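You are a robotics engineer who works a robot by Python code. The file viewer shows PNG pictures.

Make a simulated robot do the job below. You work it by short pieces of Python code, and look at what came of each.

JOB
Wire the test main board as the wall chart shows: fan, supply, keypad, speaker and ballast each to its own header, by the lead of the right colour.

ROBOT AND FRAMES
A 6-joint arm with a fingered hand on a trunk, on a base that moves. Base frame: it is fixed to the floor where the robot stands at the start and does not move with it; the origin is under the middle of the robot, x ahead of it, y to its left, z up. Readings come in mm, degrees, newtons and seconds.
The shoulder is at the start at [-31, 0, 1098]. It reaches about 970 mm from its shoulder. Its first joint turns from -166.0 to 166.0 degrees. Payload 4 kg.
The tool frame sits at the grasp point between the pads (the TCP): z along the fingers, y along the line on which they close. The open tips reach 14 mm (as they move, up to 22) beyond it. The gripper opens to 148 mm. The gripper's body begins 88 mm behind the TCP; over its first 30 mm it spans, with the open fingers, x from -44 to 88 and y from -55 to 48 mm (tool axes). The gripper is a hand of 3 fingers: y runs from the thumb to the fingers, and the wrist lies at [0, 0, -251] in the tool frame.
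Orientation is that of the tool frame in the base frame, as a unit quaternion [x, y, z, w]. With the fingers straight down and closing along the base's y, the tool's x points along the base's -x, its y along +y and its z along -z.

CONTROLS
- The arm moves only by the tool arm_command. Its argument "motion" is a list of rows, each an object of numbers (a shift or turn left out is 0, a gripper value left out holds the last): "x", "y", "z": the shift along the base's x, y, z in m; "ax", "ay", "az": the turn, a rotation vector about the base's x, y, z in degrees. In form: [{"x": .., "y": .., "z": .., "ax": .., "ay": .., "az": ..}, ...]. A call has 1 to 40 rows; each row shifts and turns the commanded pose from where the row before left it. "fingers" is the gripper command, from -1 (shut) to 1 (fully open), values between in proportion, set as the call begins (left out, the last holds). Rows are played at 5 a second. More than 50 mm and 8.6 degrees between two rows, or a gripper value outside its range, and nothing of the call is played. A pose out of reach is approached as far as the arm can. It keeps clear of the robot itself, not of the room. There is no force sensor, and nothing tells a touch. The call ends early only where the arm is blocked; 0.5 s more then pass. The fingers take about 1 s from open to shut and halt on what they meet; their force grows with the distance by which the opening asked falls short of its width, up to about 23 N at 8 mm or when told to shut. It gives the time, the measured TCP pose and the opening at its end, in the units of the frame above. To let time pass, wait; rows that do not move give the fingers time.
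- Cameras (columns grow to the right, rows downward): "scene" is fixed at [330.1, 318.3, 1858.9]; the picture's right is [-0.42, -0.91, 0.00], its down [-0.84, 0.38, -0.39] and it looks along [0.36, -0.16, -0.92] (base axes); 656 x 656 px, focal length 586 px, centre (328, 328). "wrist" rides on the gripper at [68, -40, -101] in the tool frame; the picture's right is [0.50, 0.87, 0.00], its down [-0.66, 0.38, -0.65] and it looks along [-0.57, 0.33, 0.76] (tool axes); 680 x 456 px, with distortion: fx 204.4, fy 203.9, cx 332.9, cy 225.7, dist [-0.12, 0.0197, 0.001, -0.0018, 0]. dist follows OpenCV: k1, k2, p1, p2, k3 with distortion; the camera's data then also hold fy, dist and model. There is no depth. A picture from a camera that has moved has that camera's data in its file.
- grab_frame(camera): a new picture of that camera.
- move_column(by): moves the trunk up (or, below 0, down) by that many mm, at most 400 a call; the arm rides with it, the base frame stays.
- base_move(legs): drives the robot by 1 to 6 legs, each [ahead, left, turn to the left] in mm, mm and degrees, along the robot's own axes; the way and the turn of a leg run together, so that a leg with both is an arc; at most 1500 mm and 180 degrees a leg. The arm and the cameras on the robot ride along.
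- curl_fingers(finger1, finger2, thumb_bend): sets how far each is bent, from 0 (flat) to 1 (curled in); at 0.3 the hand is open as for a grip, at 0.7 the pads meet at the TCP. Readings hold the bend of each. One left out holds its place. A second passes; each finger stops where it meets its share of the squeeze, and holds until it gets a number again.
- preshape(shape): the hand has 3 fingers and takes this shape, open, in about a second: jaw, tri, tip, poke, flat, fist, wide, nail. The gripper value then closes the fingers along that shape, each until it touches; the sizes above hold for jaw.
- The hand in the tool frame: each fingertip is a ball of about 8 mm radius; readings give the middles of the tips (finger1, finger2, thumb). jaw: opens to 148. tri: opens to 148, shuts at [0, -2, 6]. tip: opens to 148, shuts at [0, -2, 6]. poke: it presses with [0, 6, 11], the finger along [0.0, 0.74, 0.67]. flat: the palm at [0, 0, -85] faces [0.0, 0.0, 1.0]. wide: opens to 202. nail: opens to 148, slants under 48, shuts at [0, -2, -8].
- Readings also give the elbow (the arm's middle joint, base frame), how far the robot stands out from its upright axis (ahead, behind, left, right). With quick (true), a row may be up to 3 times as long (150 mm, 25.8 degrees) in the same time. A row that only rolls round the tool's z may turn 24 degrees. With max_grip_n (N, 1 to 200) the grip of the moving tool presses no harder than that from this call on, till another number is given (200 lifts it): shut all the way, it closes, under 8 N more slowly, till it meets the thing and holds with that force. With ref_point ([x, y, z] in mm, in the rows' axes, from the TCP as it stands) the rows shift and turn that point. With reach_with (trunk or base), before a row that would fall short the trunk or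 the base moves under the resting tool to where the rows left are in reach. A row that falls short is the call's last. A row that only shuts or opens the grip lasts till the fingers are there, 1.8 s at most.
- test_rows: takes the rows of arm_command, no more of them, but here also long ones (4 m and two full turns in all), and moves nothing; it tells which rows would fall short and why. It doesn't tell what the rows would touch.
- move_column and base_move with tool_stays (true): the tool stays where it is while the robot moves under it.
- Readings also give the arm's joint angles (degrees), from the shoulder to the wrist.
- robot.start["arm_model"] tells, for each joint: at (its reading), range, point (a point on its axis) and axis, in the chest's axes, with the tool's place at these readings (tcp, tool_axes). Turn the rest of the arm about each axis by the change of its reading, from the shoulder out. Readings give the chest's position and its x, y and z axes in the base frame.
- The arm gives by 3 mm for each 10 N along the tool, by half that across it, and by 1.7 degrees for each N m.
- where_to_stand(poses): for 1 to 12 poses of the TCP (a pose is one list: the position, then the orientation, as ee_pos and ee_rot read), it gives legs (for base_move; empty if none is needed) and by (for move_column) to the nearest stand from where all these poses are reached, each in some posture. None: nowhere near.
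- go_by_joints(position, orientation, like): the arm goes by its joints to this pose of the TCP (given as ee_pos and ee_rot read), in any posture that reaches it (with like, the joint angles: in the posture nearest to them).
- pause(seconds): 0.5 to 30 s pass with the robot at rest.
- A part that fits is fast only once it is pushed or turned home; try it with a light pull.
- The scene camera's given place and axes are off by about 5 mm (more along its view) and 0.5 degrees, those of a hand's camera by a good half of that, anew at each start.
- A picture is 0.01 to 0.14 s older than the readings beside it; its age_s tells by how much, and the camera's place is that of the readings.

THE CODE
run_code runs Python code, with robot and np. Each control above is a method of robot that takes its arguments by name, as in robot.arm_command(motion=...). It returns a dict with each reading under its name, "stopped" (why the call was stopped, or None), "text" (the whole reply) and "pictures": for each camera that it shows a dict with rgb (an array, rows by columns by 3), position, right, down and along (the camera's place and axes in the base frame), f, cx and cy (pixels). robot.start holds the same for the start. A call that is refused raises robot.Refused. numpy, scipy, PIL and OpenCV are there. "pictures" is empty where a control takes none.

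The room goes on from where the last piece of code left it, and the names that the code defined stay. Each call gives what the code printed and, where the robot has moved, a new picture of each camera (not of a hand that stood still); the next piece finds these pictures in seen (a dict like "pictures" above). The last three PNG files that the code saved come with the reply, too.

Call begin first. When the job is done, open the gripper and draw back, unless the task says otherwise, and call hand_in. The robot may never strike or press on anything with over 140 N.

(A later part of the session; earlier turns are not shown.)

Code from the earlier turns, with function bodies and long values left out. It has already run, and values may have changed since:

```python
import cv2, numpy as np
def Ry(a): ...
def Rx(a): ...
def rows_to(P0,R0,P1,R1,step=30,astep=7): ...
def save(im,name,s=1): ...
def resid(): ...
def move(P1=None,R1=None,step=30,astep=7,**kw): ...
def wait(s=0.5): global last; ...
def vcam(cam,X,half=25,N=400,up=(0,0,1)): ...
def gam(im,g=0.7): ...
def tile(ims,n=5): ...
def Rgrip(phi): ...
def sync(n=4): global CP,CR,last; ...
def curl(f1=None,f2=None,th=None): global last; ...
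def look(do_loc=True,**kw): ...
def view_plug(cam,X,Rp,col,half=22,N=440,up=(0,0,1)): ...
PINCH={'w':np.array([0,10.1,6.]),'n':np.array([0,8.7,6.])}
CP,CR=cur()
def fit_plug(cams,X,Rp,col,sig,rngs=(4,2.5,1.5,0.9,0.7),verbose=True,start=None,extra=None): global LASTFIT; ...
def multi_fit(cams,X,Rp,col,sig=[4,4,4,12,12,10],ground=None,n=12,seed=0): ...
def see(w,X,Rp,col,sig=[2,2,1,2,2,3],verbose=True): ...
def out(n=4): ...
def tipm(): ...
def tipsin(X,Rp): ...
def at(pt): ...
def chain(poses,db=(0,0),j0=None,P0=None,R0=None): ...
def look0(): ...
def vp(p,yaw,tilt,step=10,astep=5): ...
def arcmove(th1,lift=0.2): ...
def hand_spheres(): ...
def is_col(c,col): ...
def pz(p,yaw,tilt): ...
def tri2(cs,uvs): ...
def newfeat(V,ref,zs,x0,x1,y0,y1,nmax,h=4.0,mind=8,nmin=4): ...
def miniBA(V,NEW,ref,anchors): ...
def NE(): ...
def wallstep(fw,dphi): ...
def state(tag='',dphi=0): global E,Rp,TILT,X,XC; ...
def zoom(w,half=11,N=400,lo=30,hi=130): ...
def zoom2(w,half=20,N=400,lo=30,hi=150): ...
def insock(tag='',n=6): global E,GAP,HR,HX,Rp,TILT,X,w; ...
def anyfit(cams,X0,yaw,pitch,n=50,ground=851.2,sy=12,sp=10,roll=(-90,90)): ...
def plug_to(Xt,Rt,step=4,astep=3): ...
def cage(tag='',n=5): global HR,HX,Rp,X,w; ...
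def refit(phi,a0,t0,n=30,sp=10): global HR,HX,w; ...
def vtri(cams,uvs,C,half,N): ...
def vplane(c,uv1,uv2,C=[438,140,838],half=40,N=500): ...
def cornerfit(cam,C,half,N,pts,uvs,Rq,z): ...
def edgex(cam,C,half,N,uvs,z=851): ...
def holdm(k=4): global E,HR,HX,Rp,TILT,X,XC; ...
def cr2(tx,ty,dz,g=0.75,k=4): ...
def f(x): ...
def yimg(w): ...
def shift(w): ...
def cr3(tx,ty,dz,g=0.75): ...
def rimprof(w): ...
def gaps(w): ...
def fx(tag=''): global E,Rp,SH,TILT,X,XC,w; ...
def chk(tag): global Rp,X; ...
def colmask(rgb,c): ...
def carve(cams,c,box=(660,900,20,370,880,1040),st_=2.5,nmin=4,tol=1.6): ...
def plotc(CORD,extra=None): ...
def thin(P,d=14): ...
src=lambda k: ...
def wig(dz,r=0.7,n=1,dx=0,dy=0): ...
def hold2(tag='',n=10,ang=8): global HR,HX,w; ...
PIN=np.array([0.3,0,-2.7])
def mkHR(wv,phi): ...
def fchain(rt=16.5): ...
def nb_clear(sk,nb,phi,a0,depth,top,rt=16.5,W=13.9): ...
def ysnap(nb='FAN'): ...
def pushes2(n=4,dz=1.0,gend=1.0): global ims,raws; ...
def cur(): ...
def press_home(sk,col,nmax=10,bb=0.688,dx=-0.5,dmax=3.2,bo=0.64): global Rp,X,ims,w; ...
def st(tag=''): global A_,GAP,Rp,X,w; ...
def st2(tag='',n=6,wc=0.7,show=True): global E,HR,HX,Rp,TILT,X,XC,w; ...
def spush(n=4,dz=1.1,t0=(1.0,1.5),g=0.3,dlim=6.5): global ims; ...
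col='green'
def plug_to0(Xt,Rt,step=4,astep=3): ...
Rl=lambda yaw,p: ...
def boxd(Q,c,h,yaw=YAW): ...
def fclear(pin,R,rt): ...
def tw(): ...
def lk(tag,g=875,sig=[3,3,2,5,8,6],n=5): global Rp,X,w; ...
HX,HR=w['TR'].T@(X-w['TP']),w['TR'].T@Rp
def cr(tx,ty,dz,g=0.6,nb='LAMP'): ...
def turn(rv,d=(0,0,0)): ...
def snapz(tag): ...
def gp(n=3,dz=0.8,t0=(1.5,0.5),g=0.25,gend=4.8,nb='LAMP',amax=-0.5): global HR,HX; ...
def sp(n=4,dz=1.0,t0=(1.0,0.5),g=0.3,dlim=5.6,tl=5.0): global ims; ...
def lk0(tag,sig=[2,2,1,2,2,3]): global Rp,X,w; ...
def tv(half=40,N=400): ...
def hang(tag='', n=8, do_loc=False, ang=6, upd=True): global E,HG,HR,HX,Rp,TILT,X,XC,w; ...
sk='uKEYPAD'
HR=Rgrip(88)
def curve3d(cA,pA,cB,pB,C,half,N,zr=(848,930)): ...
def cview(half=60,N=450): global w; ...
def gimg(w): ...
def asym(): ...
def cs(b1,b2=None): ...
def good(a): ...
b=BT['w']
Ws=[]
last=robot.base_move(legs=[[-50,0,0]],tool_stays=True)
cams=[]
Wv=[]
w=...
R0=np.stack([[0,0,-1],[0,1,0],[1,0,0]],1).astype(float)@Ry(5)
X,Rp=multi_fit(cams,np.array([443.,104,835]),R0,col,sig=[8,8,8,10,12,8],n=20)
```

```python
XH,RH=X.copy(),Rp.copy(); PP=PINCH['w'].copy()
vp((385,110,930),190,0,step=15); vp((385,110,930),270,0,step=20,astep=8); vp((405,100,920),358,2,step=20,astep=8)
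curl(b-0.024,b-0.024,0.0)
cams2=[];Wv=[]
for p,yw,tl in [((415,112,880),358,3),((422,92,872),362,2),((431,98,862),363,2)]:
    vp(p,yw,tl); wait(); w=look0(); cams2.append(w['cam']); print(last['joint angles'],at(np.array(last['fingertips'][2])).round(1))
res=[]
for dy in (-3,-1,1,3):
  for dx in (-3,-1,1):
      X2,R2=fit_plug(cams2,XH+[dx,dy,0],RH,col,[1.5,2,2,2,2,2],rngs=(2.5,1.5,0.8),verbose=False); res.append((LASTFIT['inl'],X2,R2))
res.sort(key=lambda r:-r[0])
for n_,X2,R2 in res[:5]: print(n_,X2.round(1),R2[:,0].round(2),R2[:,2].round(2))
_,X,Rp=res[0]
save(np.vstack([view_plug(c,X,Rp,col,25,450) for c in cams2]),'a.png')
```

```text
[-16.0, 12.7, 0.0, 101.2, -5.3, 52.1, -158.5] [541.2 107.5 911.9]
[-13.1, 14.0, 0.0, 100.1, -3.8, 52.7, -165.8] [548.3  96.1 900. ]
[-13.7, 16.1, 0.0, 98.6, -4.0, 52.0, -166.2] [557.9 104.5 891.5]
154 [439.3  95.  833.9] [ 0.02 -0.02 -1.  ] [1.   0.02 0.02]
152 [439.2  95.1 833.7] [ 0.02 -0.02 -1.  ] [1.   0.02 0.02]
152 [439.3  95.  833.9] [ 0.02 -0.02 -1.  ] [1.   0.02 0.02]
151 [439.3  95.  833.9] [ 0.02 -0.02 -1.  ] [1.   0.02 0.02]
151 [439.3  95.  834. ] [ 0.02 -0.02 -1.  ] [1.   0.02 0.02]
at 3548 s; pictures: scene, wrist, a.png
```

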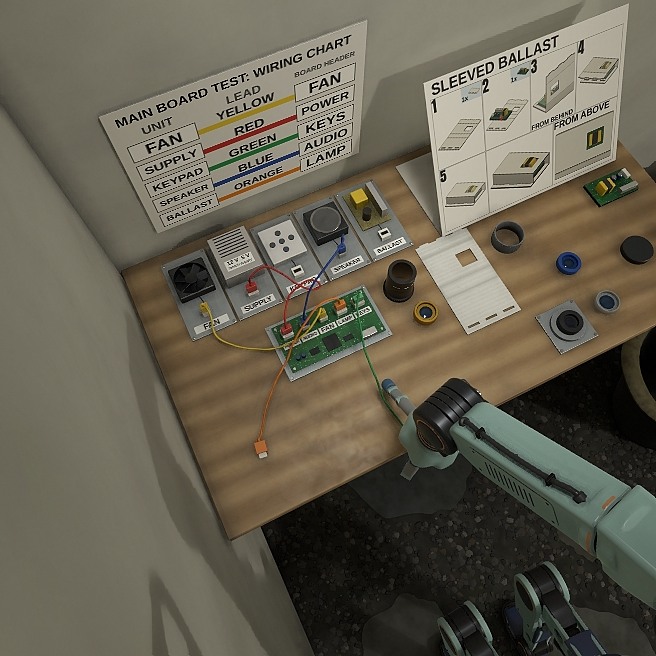

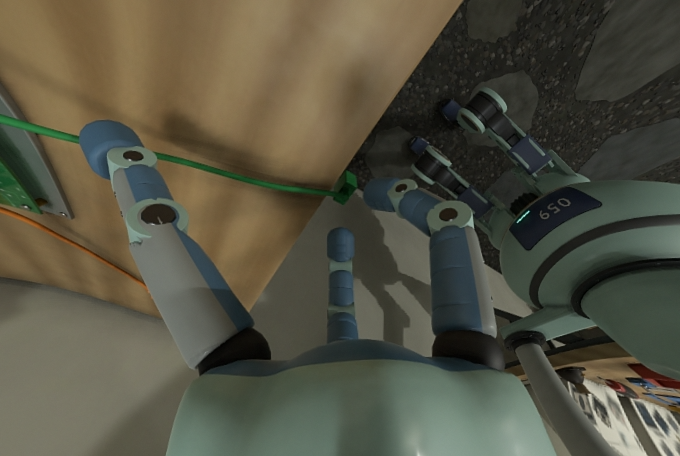

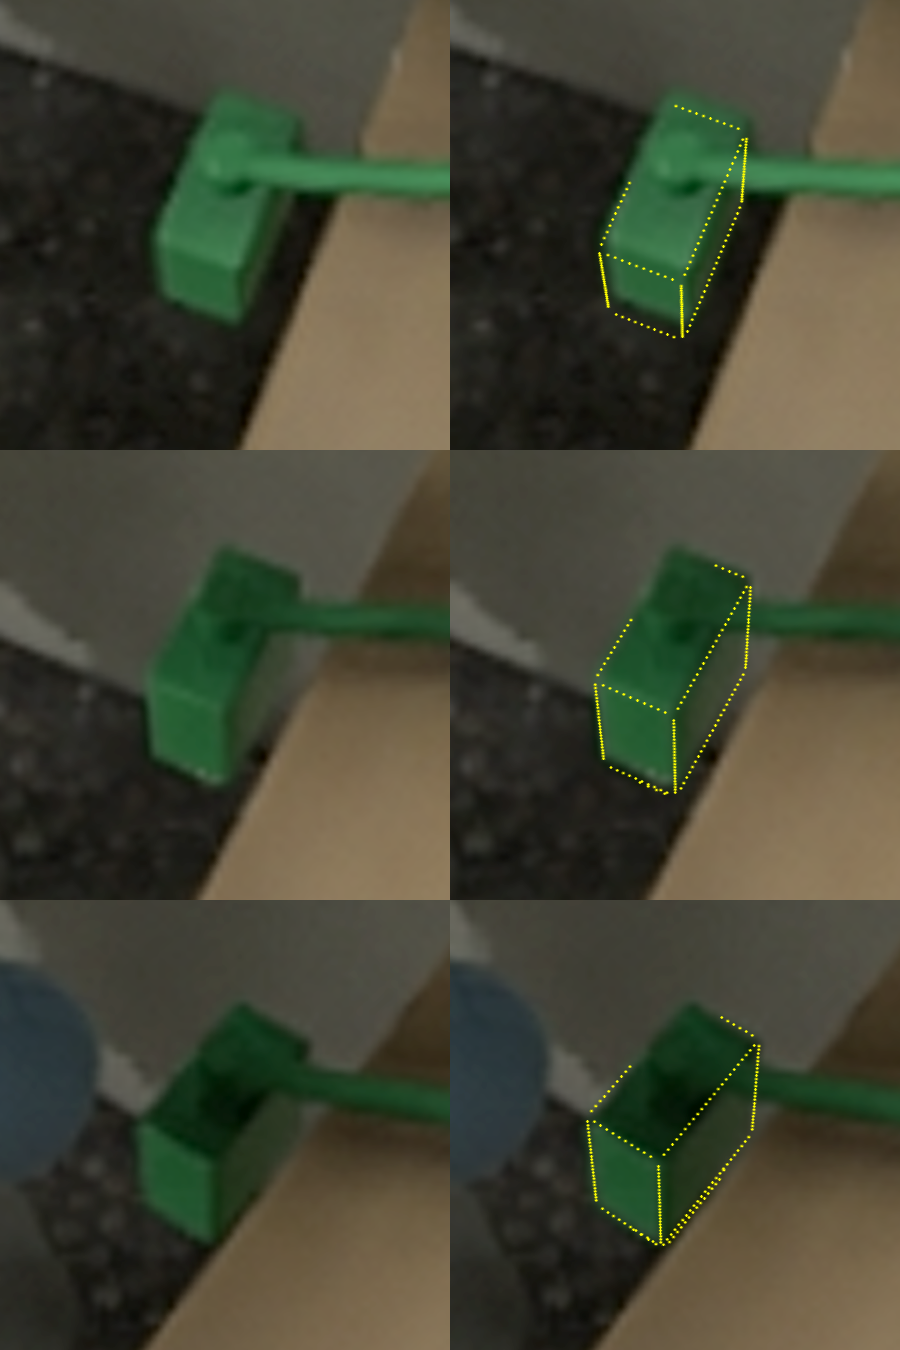

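```python
Wv=[]; cams2=[]; X=X+[-0.2,1.0,0.4]
for p in [(436,96,853),(438,96,845),(438.8,96,838.3)]:
    vp(p,361.5,1.5,step=3); wait(); w=look0(); cams2.append(w['cam']); X,Rp=see(w,X,Rp,col,sig=[0.5,1.5,1.5,1.5,1,1]); Wv.append(view_plug(w['cam'],X,Rp,col,25,450)); print(tipsin(X,Rp),at(np.array(last['fingertips'][2])).round(1),resid().round(1))
save(np.vstack(Wv),'a.png')
```

```text
see [439.6  96.1 834. ] [-68.2  89.  -69.4] 45 77
[[-18.1, -20.7, -6.0], [-19.1, 20.3, -5.2]] [563.3  99.2 881.3] [ 0.3 -0.2  0.7  0.1 -0.1 -0. ]
  see [439.7  96.5 833.9] [-13.6  89.3 -14.9] 45 65
[[-10.5, -20.8, -4.2], [-11.0, 20.2, -3.4]] [565.   99.4 873.2] [-0.6  0.1 -0.2  0.1 -0.1 -0. ]
  see [438.7  97.3 833.9] [18.9 89.3 16.3] 43 69
[[-4.0, -21.6, -3.0], [-4.1, 19.4, -1.2]] [566.1  99.3 866.2] [ 0.8 -0.8  0.1  0.1 -0.1 -0. ]
at 3553 s; pictures: scene, wrist, a.png
```

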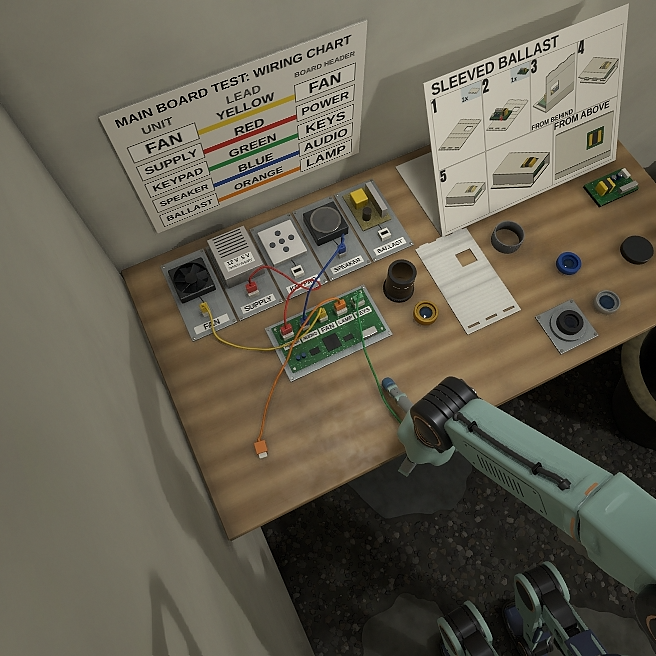

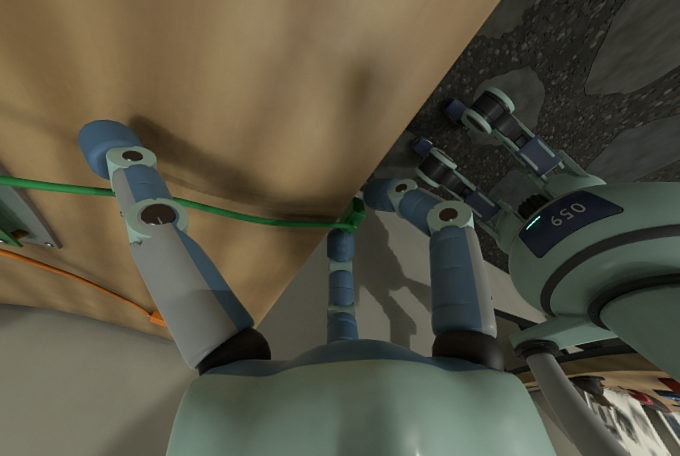

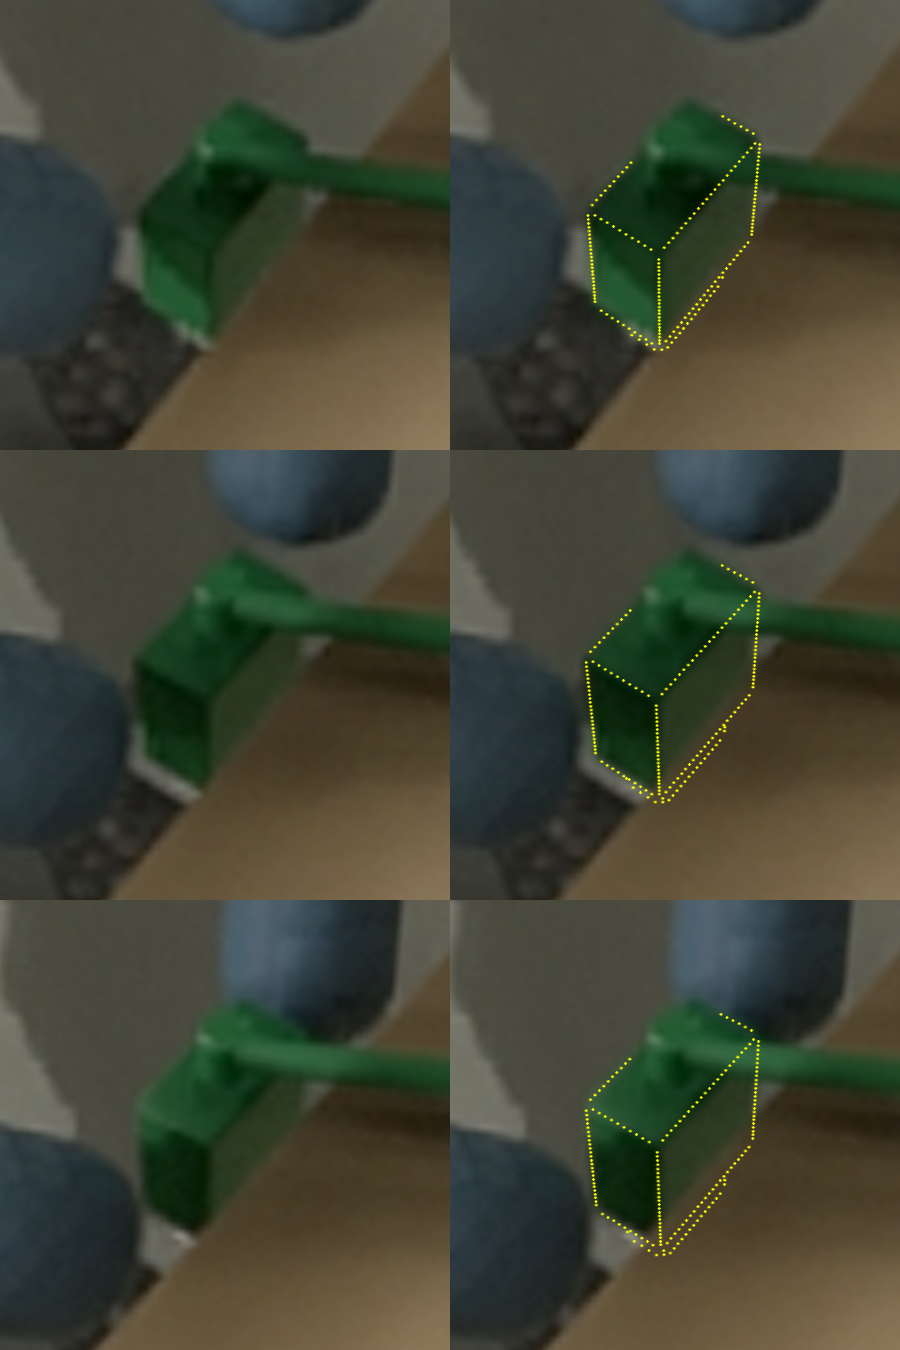

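```python
Wv=[]
move(CP+[0,1.1,-0.2]); curl(b-0.007,b-0.007,0.0); wait(); w=look0(); X,Rp=see(w,X,Rp,col,sig=[0.5,1.5,1.5,1.5,1,1]); Wv.append(view_plug(w['cam'],X,Rp,col,25,600)); print(tipsin(X,Rp),last['fingertips'],resid().round(1))
save(np.vstack(Wv),'a.png')
```

```text
see [439.2  96.7 833.7] [41.5 89.1 37.8] 38 54
[[-4.1, -19.4, -3.1], [-4.1, 20.5, -0.7]] [[20.0, 12.2, 6.5], [-20.0, 11.3, 6.1], [0.0, -117.9, -18.6]] [-0.4  0.2  0.4  0.1 -0.1 -0. ]
at 3555 s; pictures: scene, wrist, a.png
```

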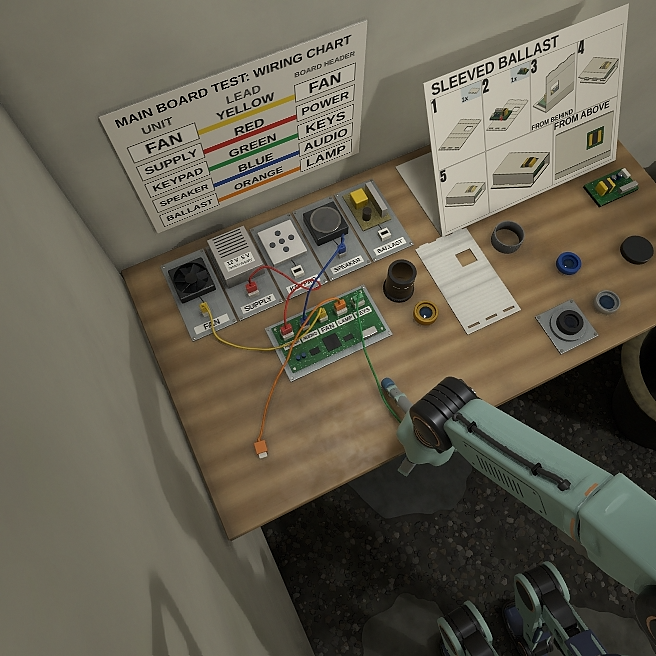

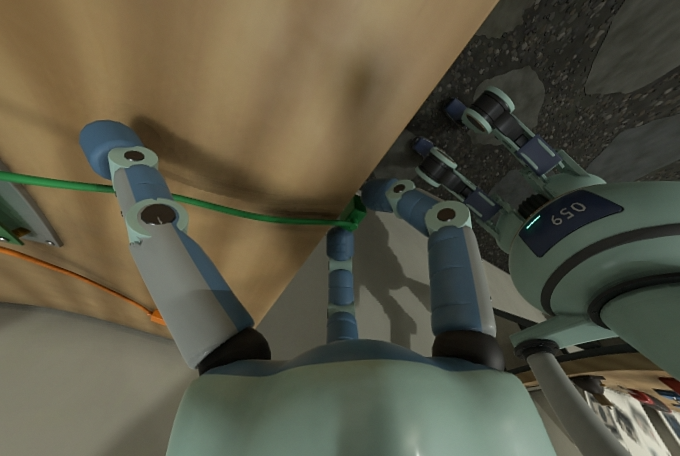

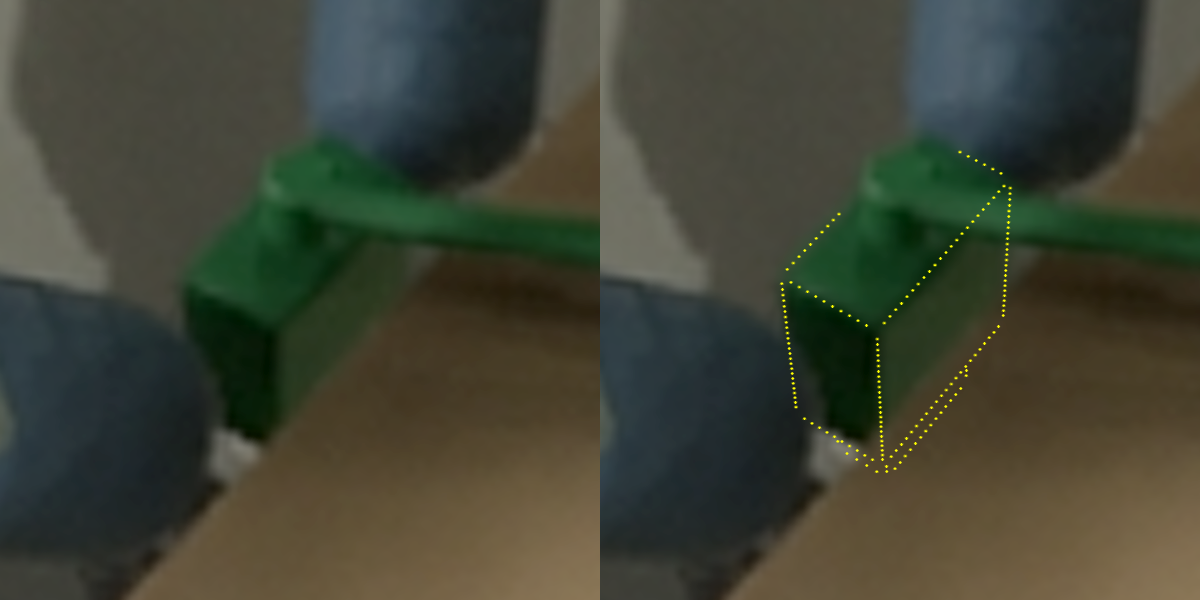

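```python
curl(b+0.030,b+0.030,0.0); wait(); w=look0(); A=view_plug(w['cam'],X,Rp,col,25,450); print(tipsin(X,Rp),last['fingertips'],last['bend'],resid().round(1))
ims=[];raws=[]
move(CP+[-3,0,3],step=2); move(CP+[0,0,34],step=4); move(CP+[14,0,12],step=4); wait()
refit(90,-4,0,n=24,sp=6); print(last['fingertips'],last['bend'],HX.round(1))
save(A,'b.png')
```

```text
[[-3.2, -14.8, 2.6], [-2.9, 14.8, 3.4]] [[15.2, 6.7, 7.4], [-14.4, 7.0, 7.4], [-0.6, -117.5, -19.1]] [0.65, 0.65, 0.15] [-0.4  0.2  0.4  0.1 -0.1 -0. ]
63 phi 88.6 [[-3.1, -15.1, -0.3], [-3.6, 14.5, -0.7]] [-1.   -0.01  0.02]
63 phi 88.5 [[-3.1, -15.1, -0.4], [-3.6, 14.5, -0.7]] [-1.   -0.    0.02]
63 phi 88.7 [[-3.0, -15.0, -0.4], [-3.5, 14.6, -0.8]] [-1.   -0.01  0.02]
63 phi 88.7 [[-2.8, -14.9, -0.5], [-3.3, 14.6, -0.8]] [-1.   -0.    0.02]
[[15.2, 6.7, 7.4], [-14.4, 7.0, 7.4], [-0.6, -117.5, -19.1]] [0.65, 0.65, 0.15] [ 0.3  6.1 10.5]
at 3561 s; pictures: scene, wrist, a.png, b.png
```

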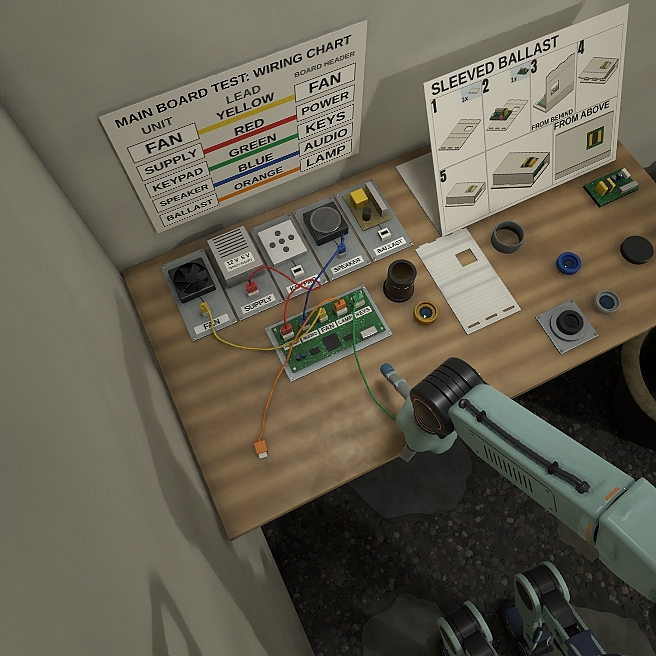

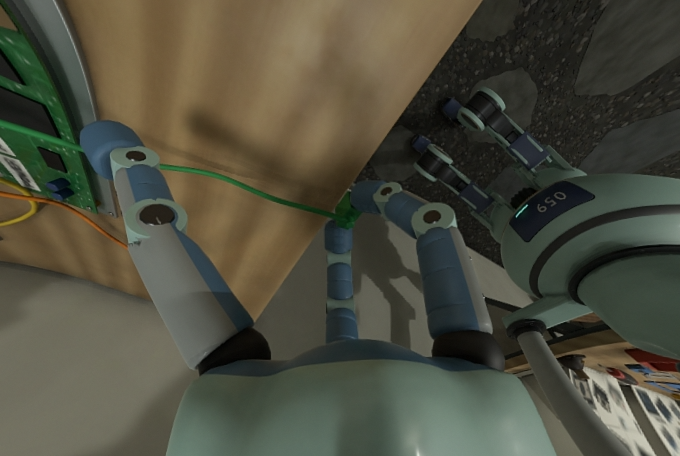

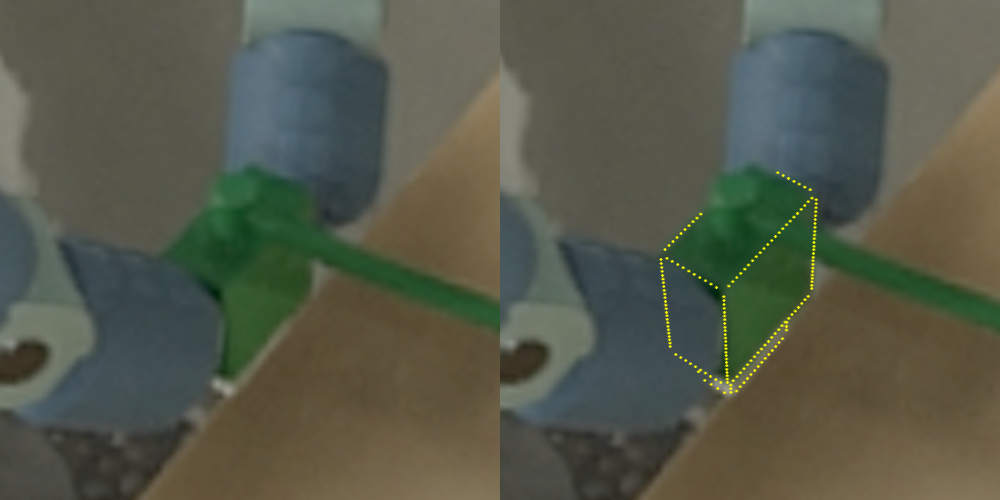

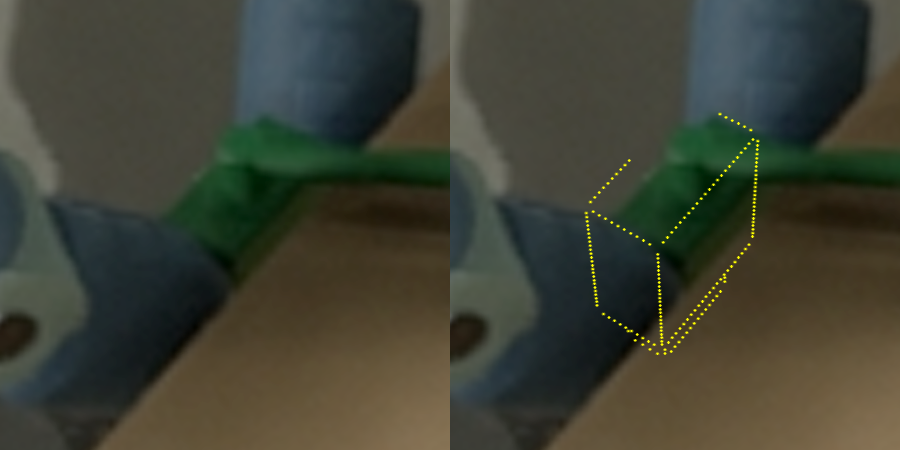

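```python
PP=tipm(); PIN[:]=[-3.2,0,-0.6]; HX0,HR0=HX.copy(),HR.copy(); ims=[];raws=[]
vp((485,112,885),345,2,step=8); vp((525,130,880),312,0,step=10); wait(); hold2('turned',n=4,ang=3)
curl(th=0.52); wait(); hold2('thumb',n=4,ang=3); print(last['fingertips'],last['bend'])
out(2)
way=[((600,170,940),270,0),((680,195,1020),235,0),((740,195,1090),205,0),((810,180,1090),190,0),((850,170,1020),182,0),((845,160,930),182,0),((841,155,879),182,0)]
for db in [(290,40)]:
    print(db); chain([(str(a),pz(*a)) for a in way],db=db)
```

```text
turned phi 87.3 w [-1.    0.02 -0.01] tips [[-3.9, -15.4, -0.2], [-3.7, 14.2, 0.0]] inl 56 X [526.8 129.1 876.9] [-38.7  87.2   8.3] [[15.2, 6.7, 7.4], [-14.4, 7.0, 7.4]] d [ 1.1 -1.1  0.7]
thumb phi 87.8 w [-1.   -0.    0.05] tips [[-5.7, -14.8, 0.5], [-5.6, 14.2, 0.3]] inl 59 X [527.5 130.2 875.6] [-100.5   86.4  -52.4] [[13.0, 6.8, 5.6], [-16.0, 6.9, 7.2]] d [ 1.2 -1.2  0.2]
[[13.0, 6.8, 5.6], [-16.0, 6.9, 7.2], [0.3, -61.3, 10.4]] [0.66, 0.65, 0.52]
(290, 40)
((600, 170, 940), 270, 0) [-23.  -4.   0. 114.  -5.  59. -64.] e0.0 ring 125
((680, 195, 1020), 235, 0) [-23.   4.   0.  90.  -5.  75. -31.] e0.0 tube 164
((740, 195, 1090), 205, 0) [-21.  13.   0.  65.  -4.  91.  -4.] e0.0 wall 198
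((810, 180, 1090), 190, 0) [-17.  27.   0.  41.  -3. 101.   7.] e0.0 back 130
((850, 170, 1020), 182, 0) [-14.  33.   0.  42.  -3.  94.  13.] e0.0 back 91
((845, 160, 930), 182, 0) [-13.  31.   0.  61.  -3.  77.  12.] e0.0 supply 53
((841, 155, 879), 182, 0) [-12.  32.   0.  68.  -3.  69.  12.] e0.0 supply 25
at 3567 s; pictures: scene, wrist, a.png
```

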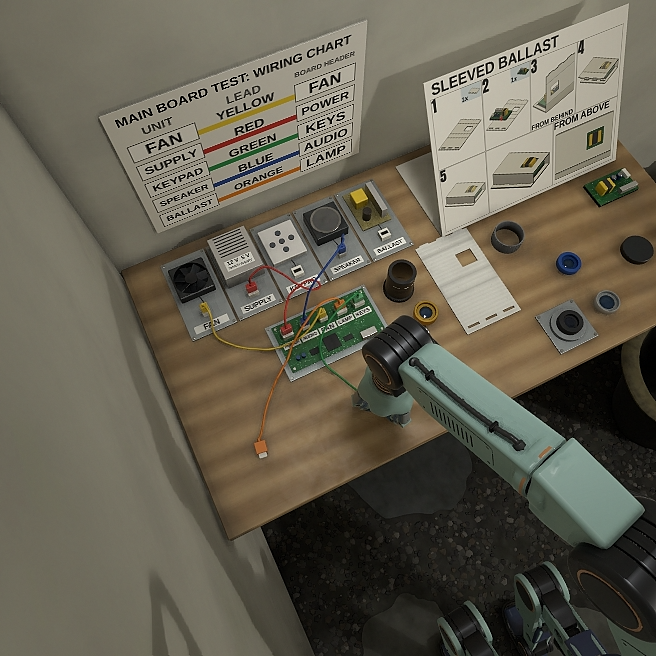

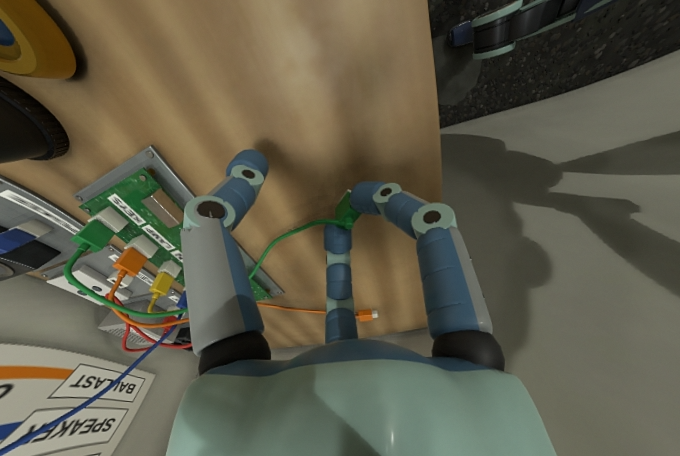

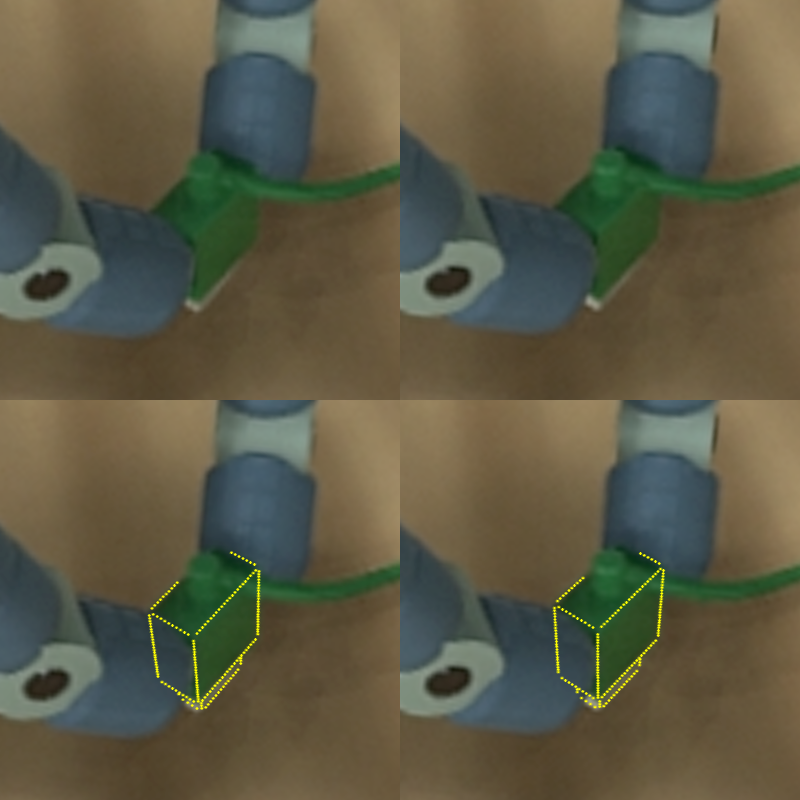

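```python
PP=tipm(); ims=[];raws=[]; Wv=[]
vp((560,150,935),290,0,step=12)
last=robot.move_column(by=62,tool_stays=True); print(last['stopped'],last['chest position'])
vp((600,165,960),270,0,step=12)
last=robot.base_move(legs=[[285,37,0]],tool_stays=True); print(last['robot x, y, heading'],last['stopped'],last['joint angles']); sync(2); DLAST=np.zeros(6); wait()
w=look(srch=6); hold2('after',n=4,ang=3); Wv.append(w['rgb'])
vp((660,180,1060),240,0,step=12); wait(); hold2('up',n=4,ang=3); Wv.append(w['rgb'])
out(2); save(tile(Wv,2),'b.png')
```

```text
None [-91.6, -18.8, 1044.2]
[253.0, 23.3, 0.9] None [-20.9, 0.4, 0.0, 117.8, -4.6, 52.0, -66.0]
sync [593.  160.4 964.9] [0.5 1.  1.1]
loc [-0.58  0.11 -0.48 -0.    0.01  0.  ] inl 1 / 1 med 0.00
after phi 89.8 w [-1.    0.01  0.06] tips [[-5.7, -14.9, 0.2], [-5.9, 14.1, 0.5]] inl 49 X [593.9 167.7 952.2] [-179.3   86.4  -90.5] [[13.0, 6.8, 5.6], [-16.0, 6.9, 7.2]] d [-0.6  0.1 -0.5]
up phi 89.4 w [-0.99  0.09  0.11] tips [[-3.0, -15.1, -1.9], [-4.7, 13.7, 0.8]] inl 60 X [ 660.   179.4 1056.1] [155.1  83.5 -90.3] [[13.0, 6.8, 5.6], [-16.0, 6.9, 7.2]] d [0. 0. 0.]
at 3583 s; pictures: scene, wrist, a.png, b.png
```

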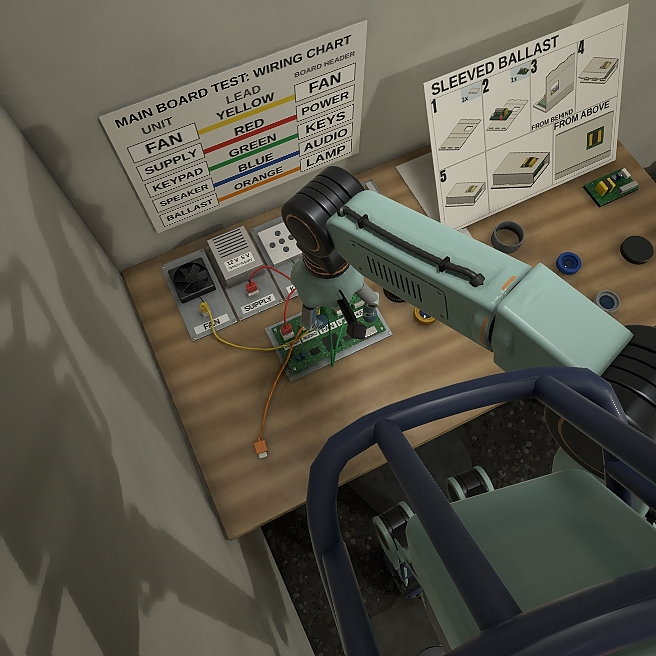

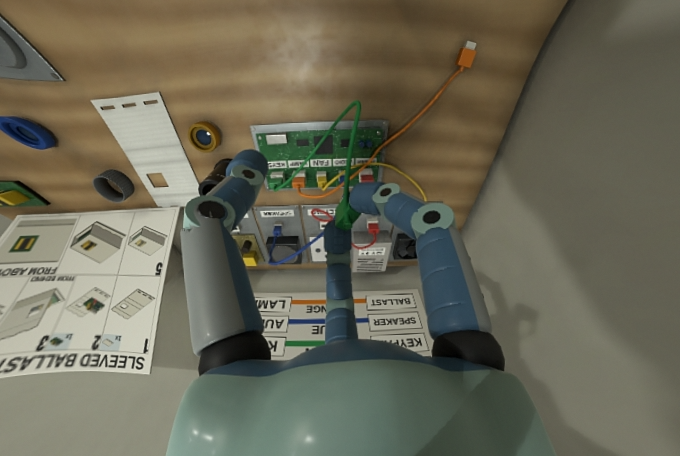

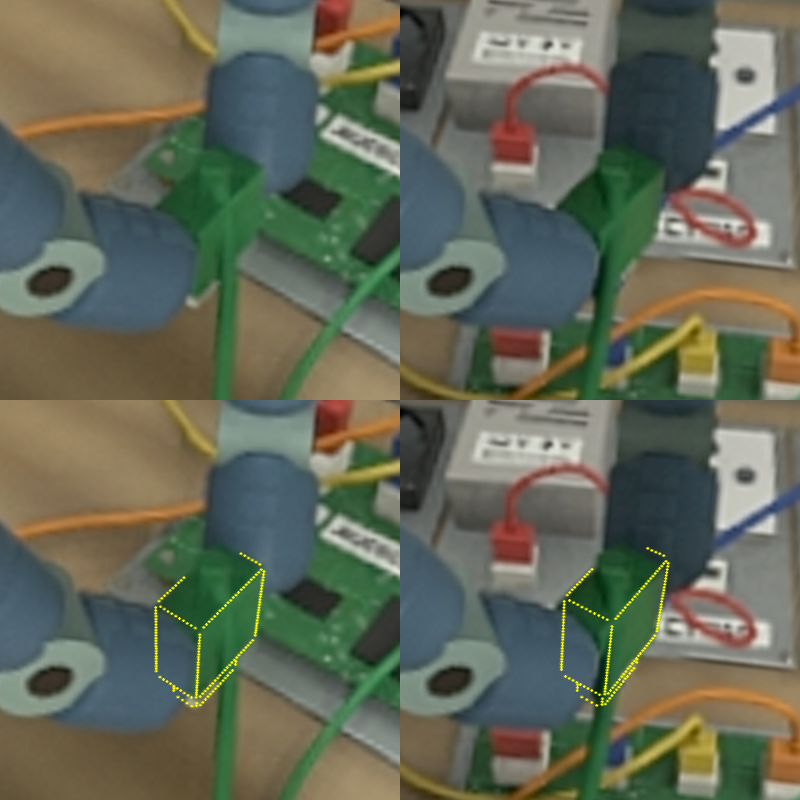

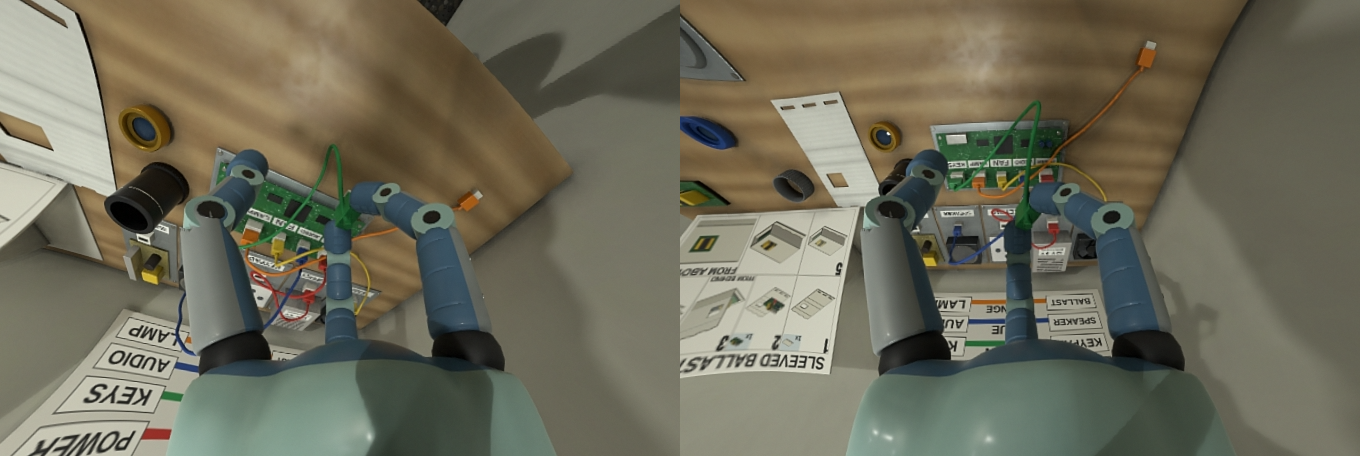

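```python
ims=[];raws=[]; Wv=[]
for a in [((710,185,1140),205,0),((780,185,1140),182,0),((845,180,1100),180,0)]:
    P,R=pz(*a); t=robot.test_rows(motion=rows_to(CP,CR,P,R,30,7))['text']
    if 'every row' not in t: print(t); break
    vp(*a,step=12); wait(); hold2(str(a),n=3,ang=3); Wv.append(w['rgb'])
out(3); save(tile(Wv,2),'b.png')
```

```text
((710, 185, 1140), 205, 0) phi 87.6 w [-0.98  0.13  0.12] tips [[-2.6, -14.8, -2.8], [-4.4, 13.9, 1.1]] inl 60 X [ 709.2  184.5 1136.5] [134.   82.7 -78.8] [[13.0, 6.8, 5.6], [-16.0, 6.9, 7.2]] d [0. 0. 0.]
((780, 185, 1140), 182, 0) phi 83.5 w [-0.95  0.16  0.26] tips [[-0.7, -14.2, -3.6], [-6.4, 13.8, 1.4]] inl 61 X [ 778.5  185.5 1136.6] [115.7  74.2 -76.2] [[13.0, 6.8, 5.6], [-16.0, 6.9, 7.2]] d [0. 0. 0.]
((845, 180, 1100), 180, 0) phi 83.8 w [-0.95  0.14  0.27] tips [[-0.8, -14.3, -3.2], [-6.7, 13.8, 1.4]] inl 57 X [ 843.8  180.6 1096.4] [112.4  74.  -76.6] [[13.0, 6.8, 5.6], [-16.0, 6.9, 7.2]] d [0. 0. 0.]
at 3590 s; pictures: scene, wrist, a.png, b.png
```

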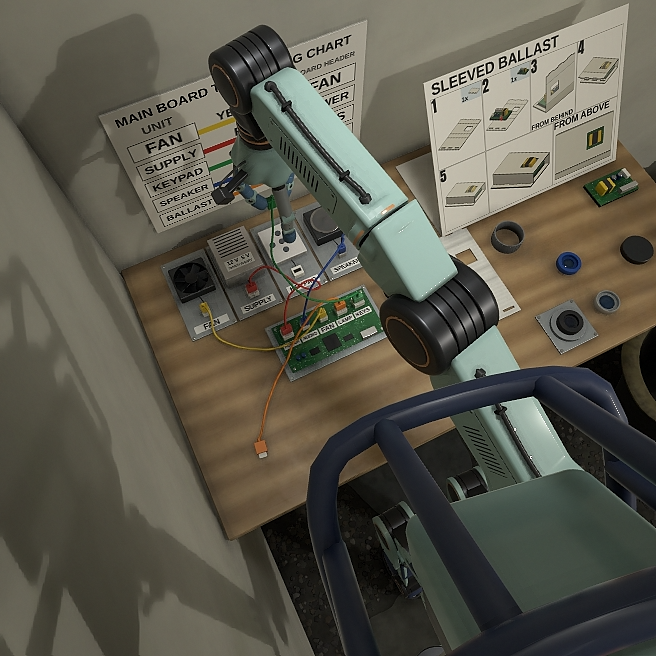

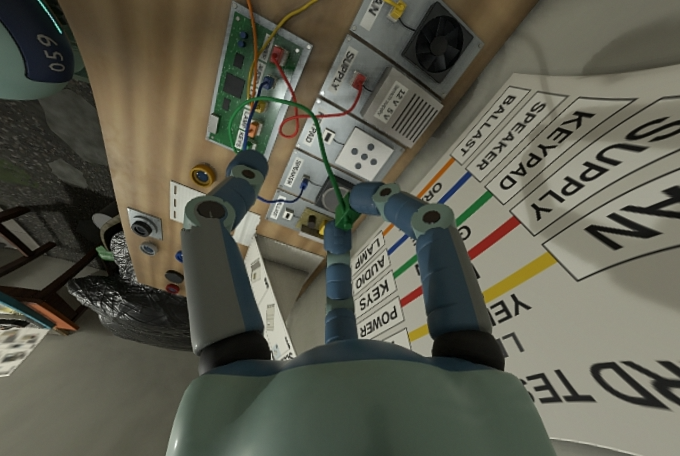

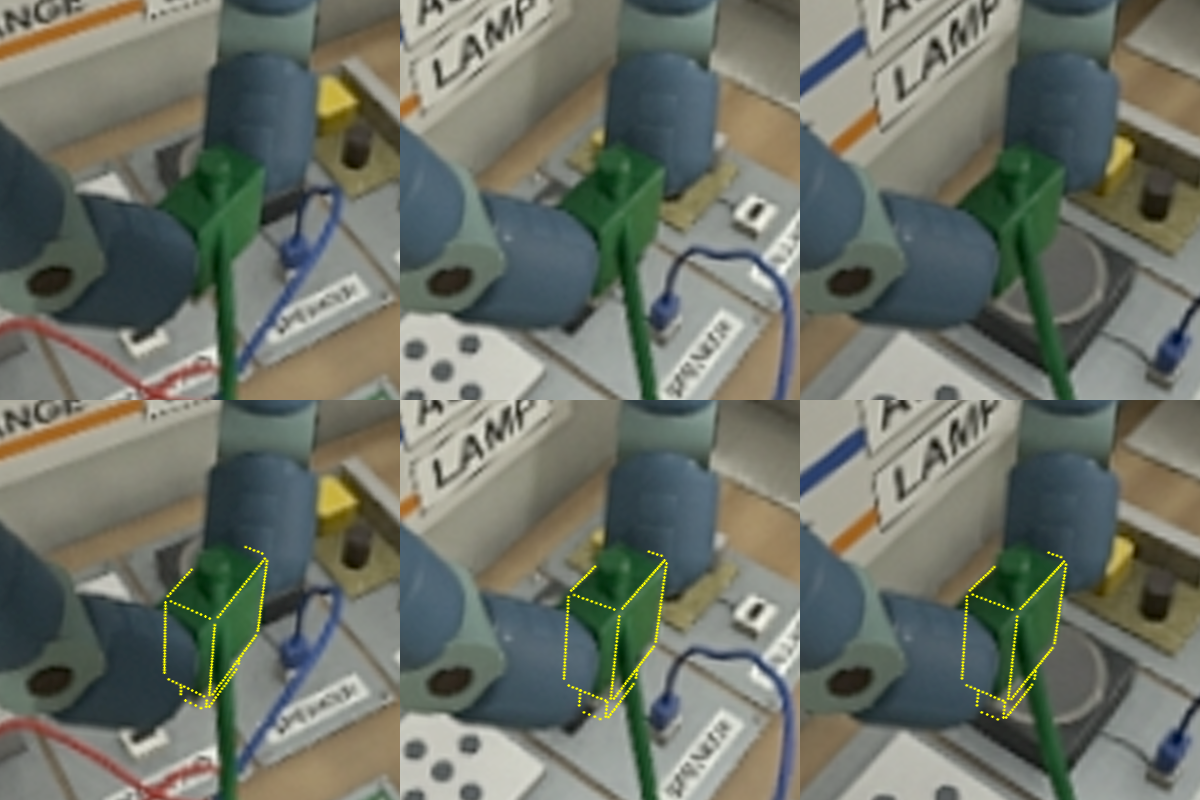

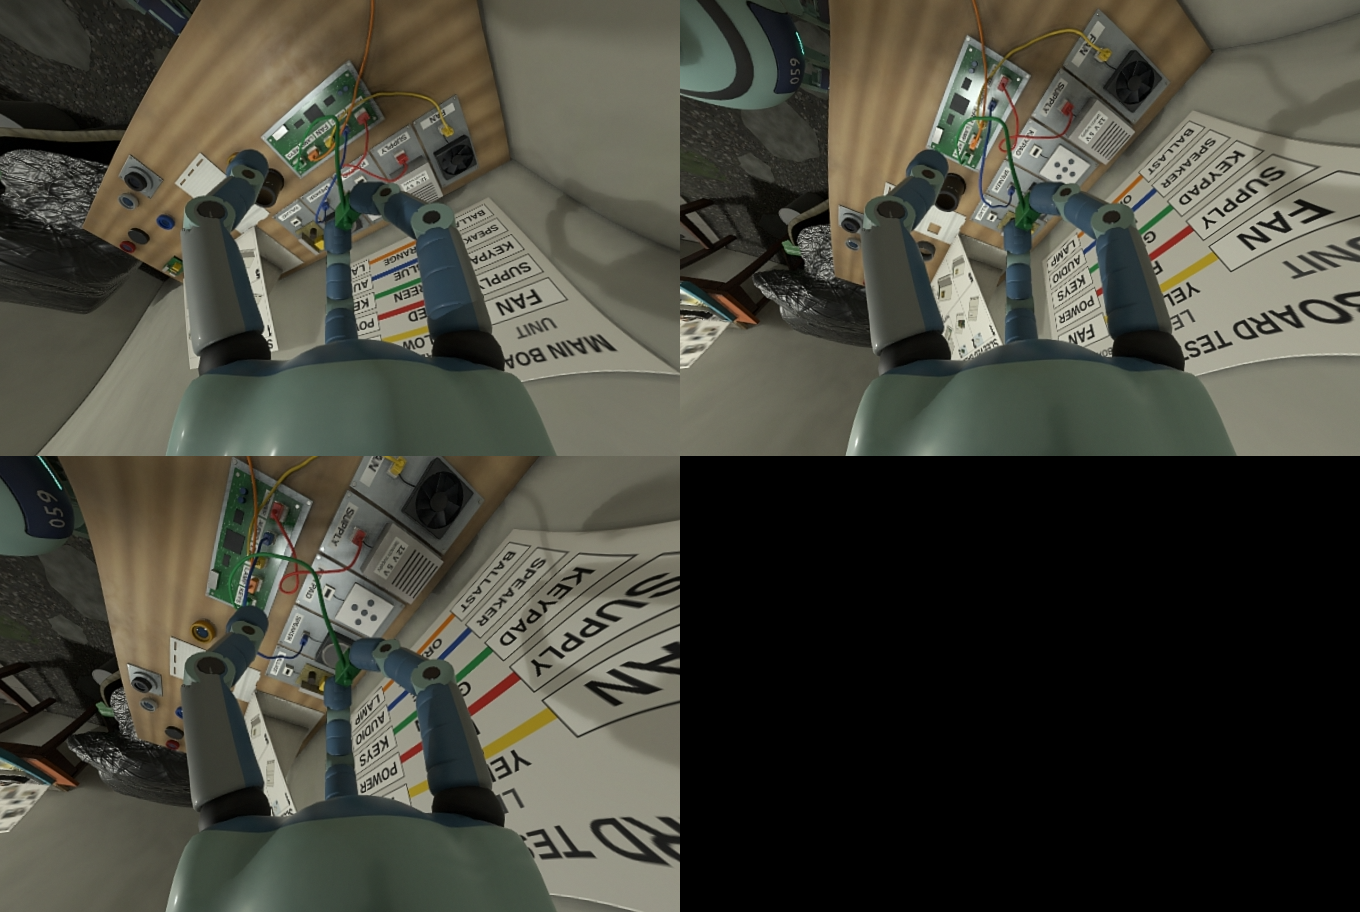

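```python
HX,HR=np.array([-1.5,6.9,11.2]),Rgrip(88)@Rx(0); Wv=[]; Sv=[]
def snap2():
    global w
    w=look(verbose=False,skip=('s'+sk,)); Wv.append(w['rgb']); s=robot.grab_frame(camera='scene')['pictures']['scene']; Sv.append(gam(vcam(s,[790,140,950],150,456,(1,0,0))['rgb'],0.9)); print(at(PP).round(1),w['nf'],last['fingertips'][:2])
for a in [((845,150,1110),135,0),((852,140,1040),135,0),((855,140,990),140,0)]:
    P,R=pz(*a); t=robot.test_rows(motion=rows_to(CP,CR,P,R,30,7))['text']
    if 'every row' not in t: print(t); break
    vp(*a,step=12); wait(); snap2()
save(np.vstack([np.hstack([a_,b_]) for a_,b_ in zip(Wv,Sv)]),'a.png')
```

```text
[ 845.  150. 1110.] 0 [[13.0, 6.8, 5.6], [-16.0, 6.9, 7.2]]
[ 853.7  140.7 1041.5] 2 [[13.0, 6.8, 5.6], [-16.0, 6.9, 7.2]]
[857.4 141.7 991.5] 8 [[13.0, 6.8, 5.6], [-16.0, 6.9, 7.2]]
at 3597 s; pictures: scene, wrist, a.png
```

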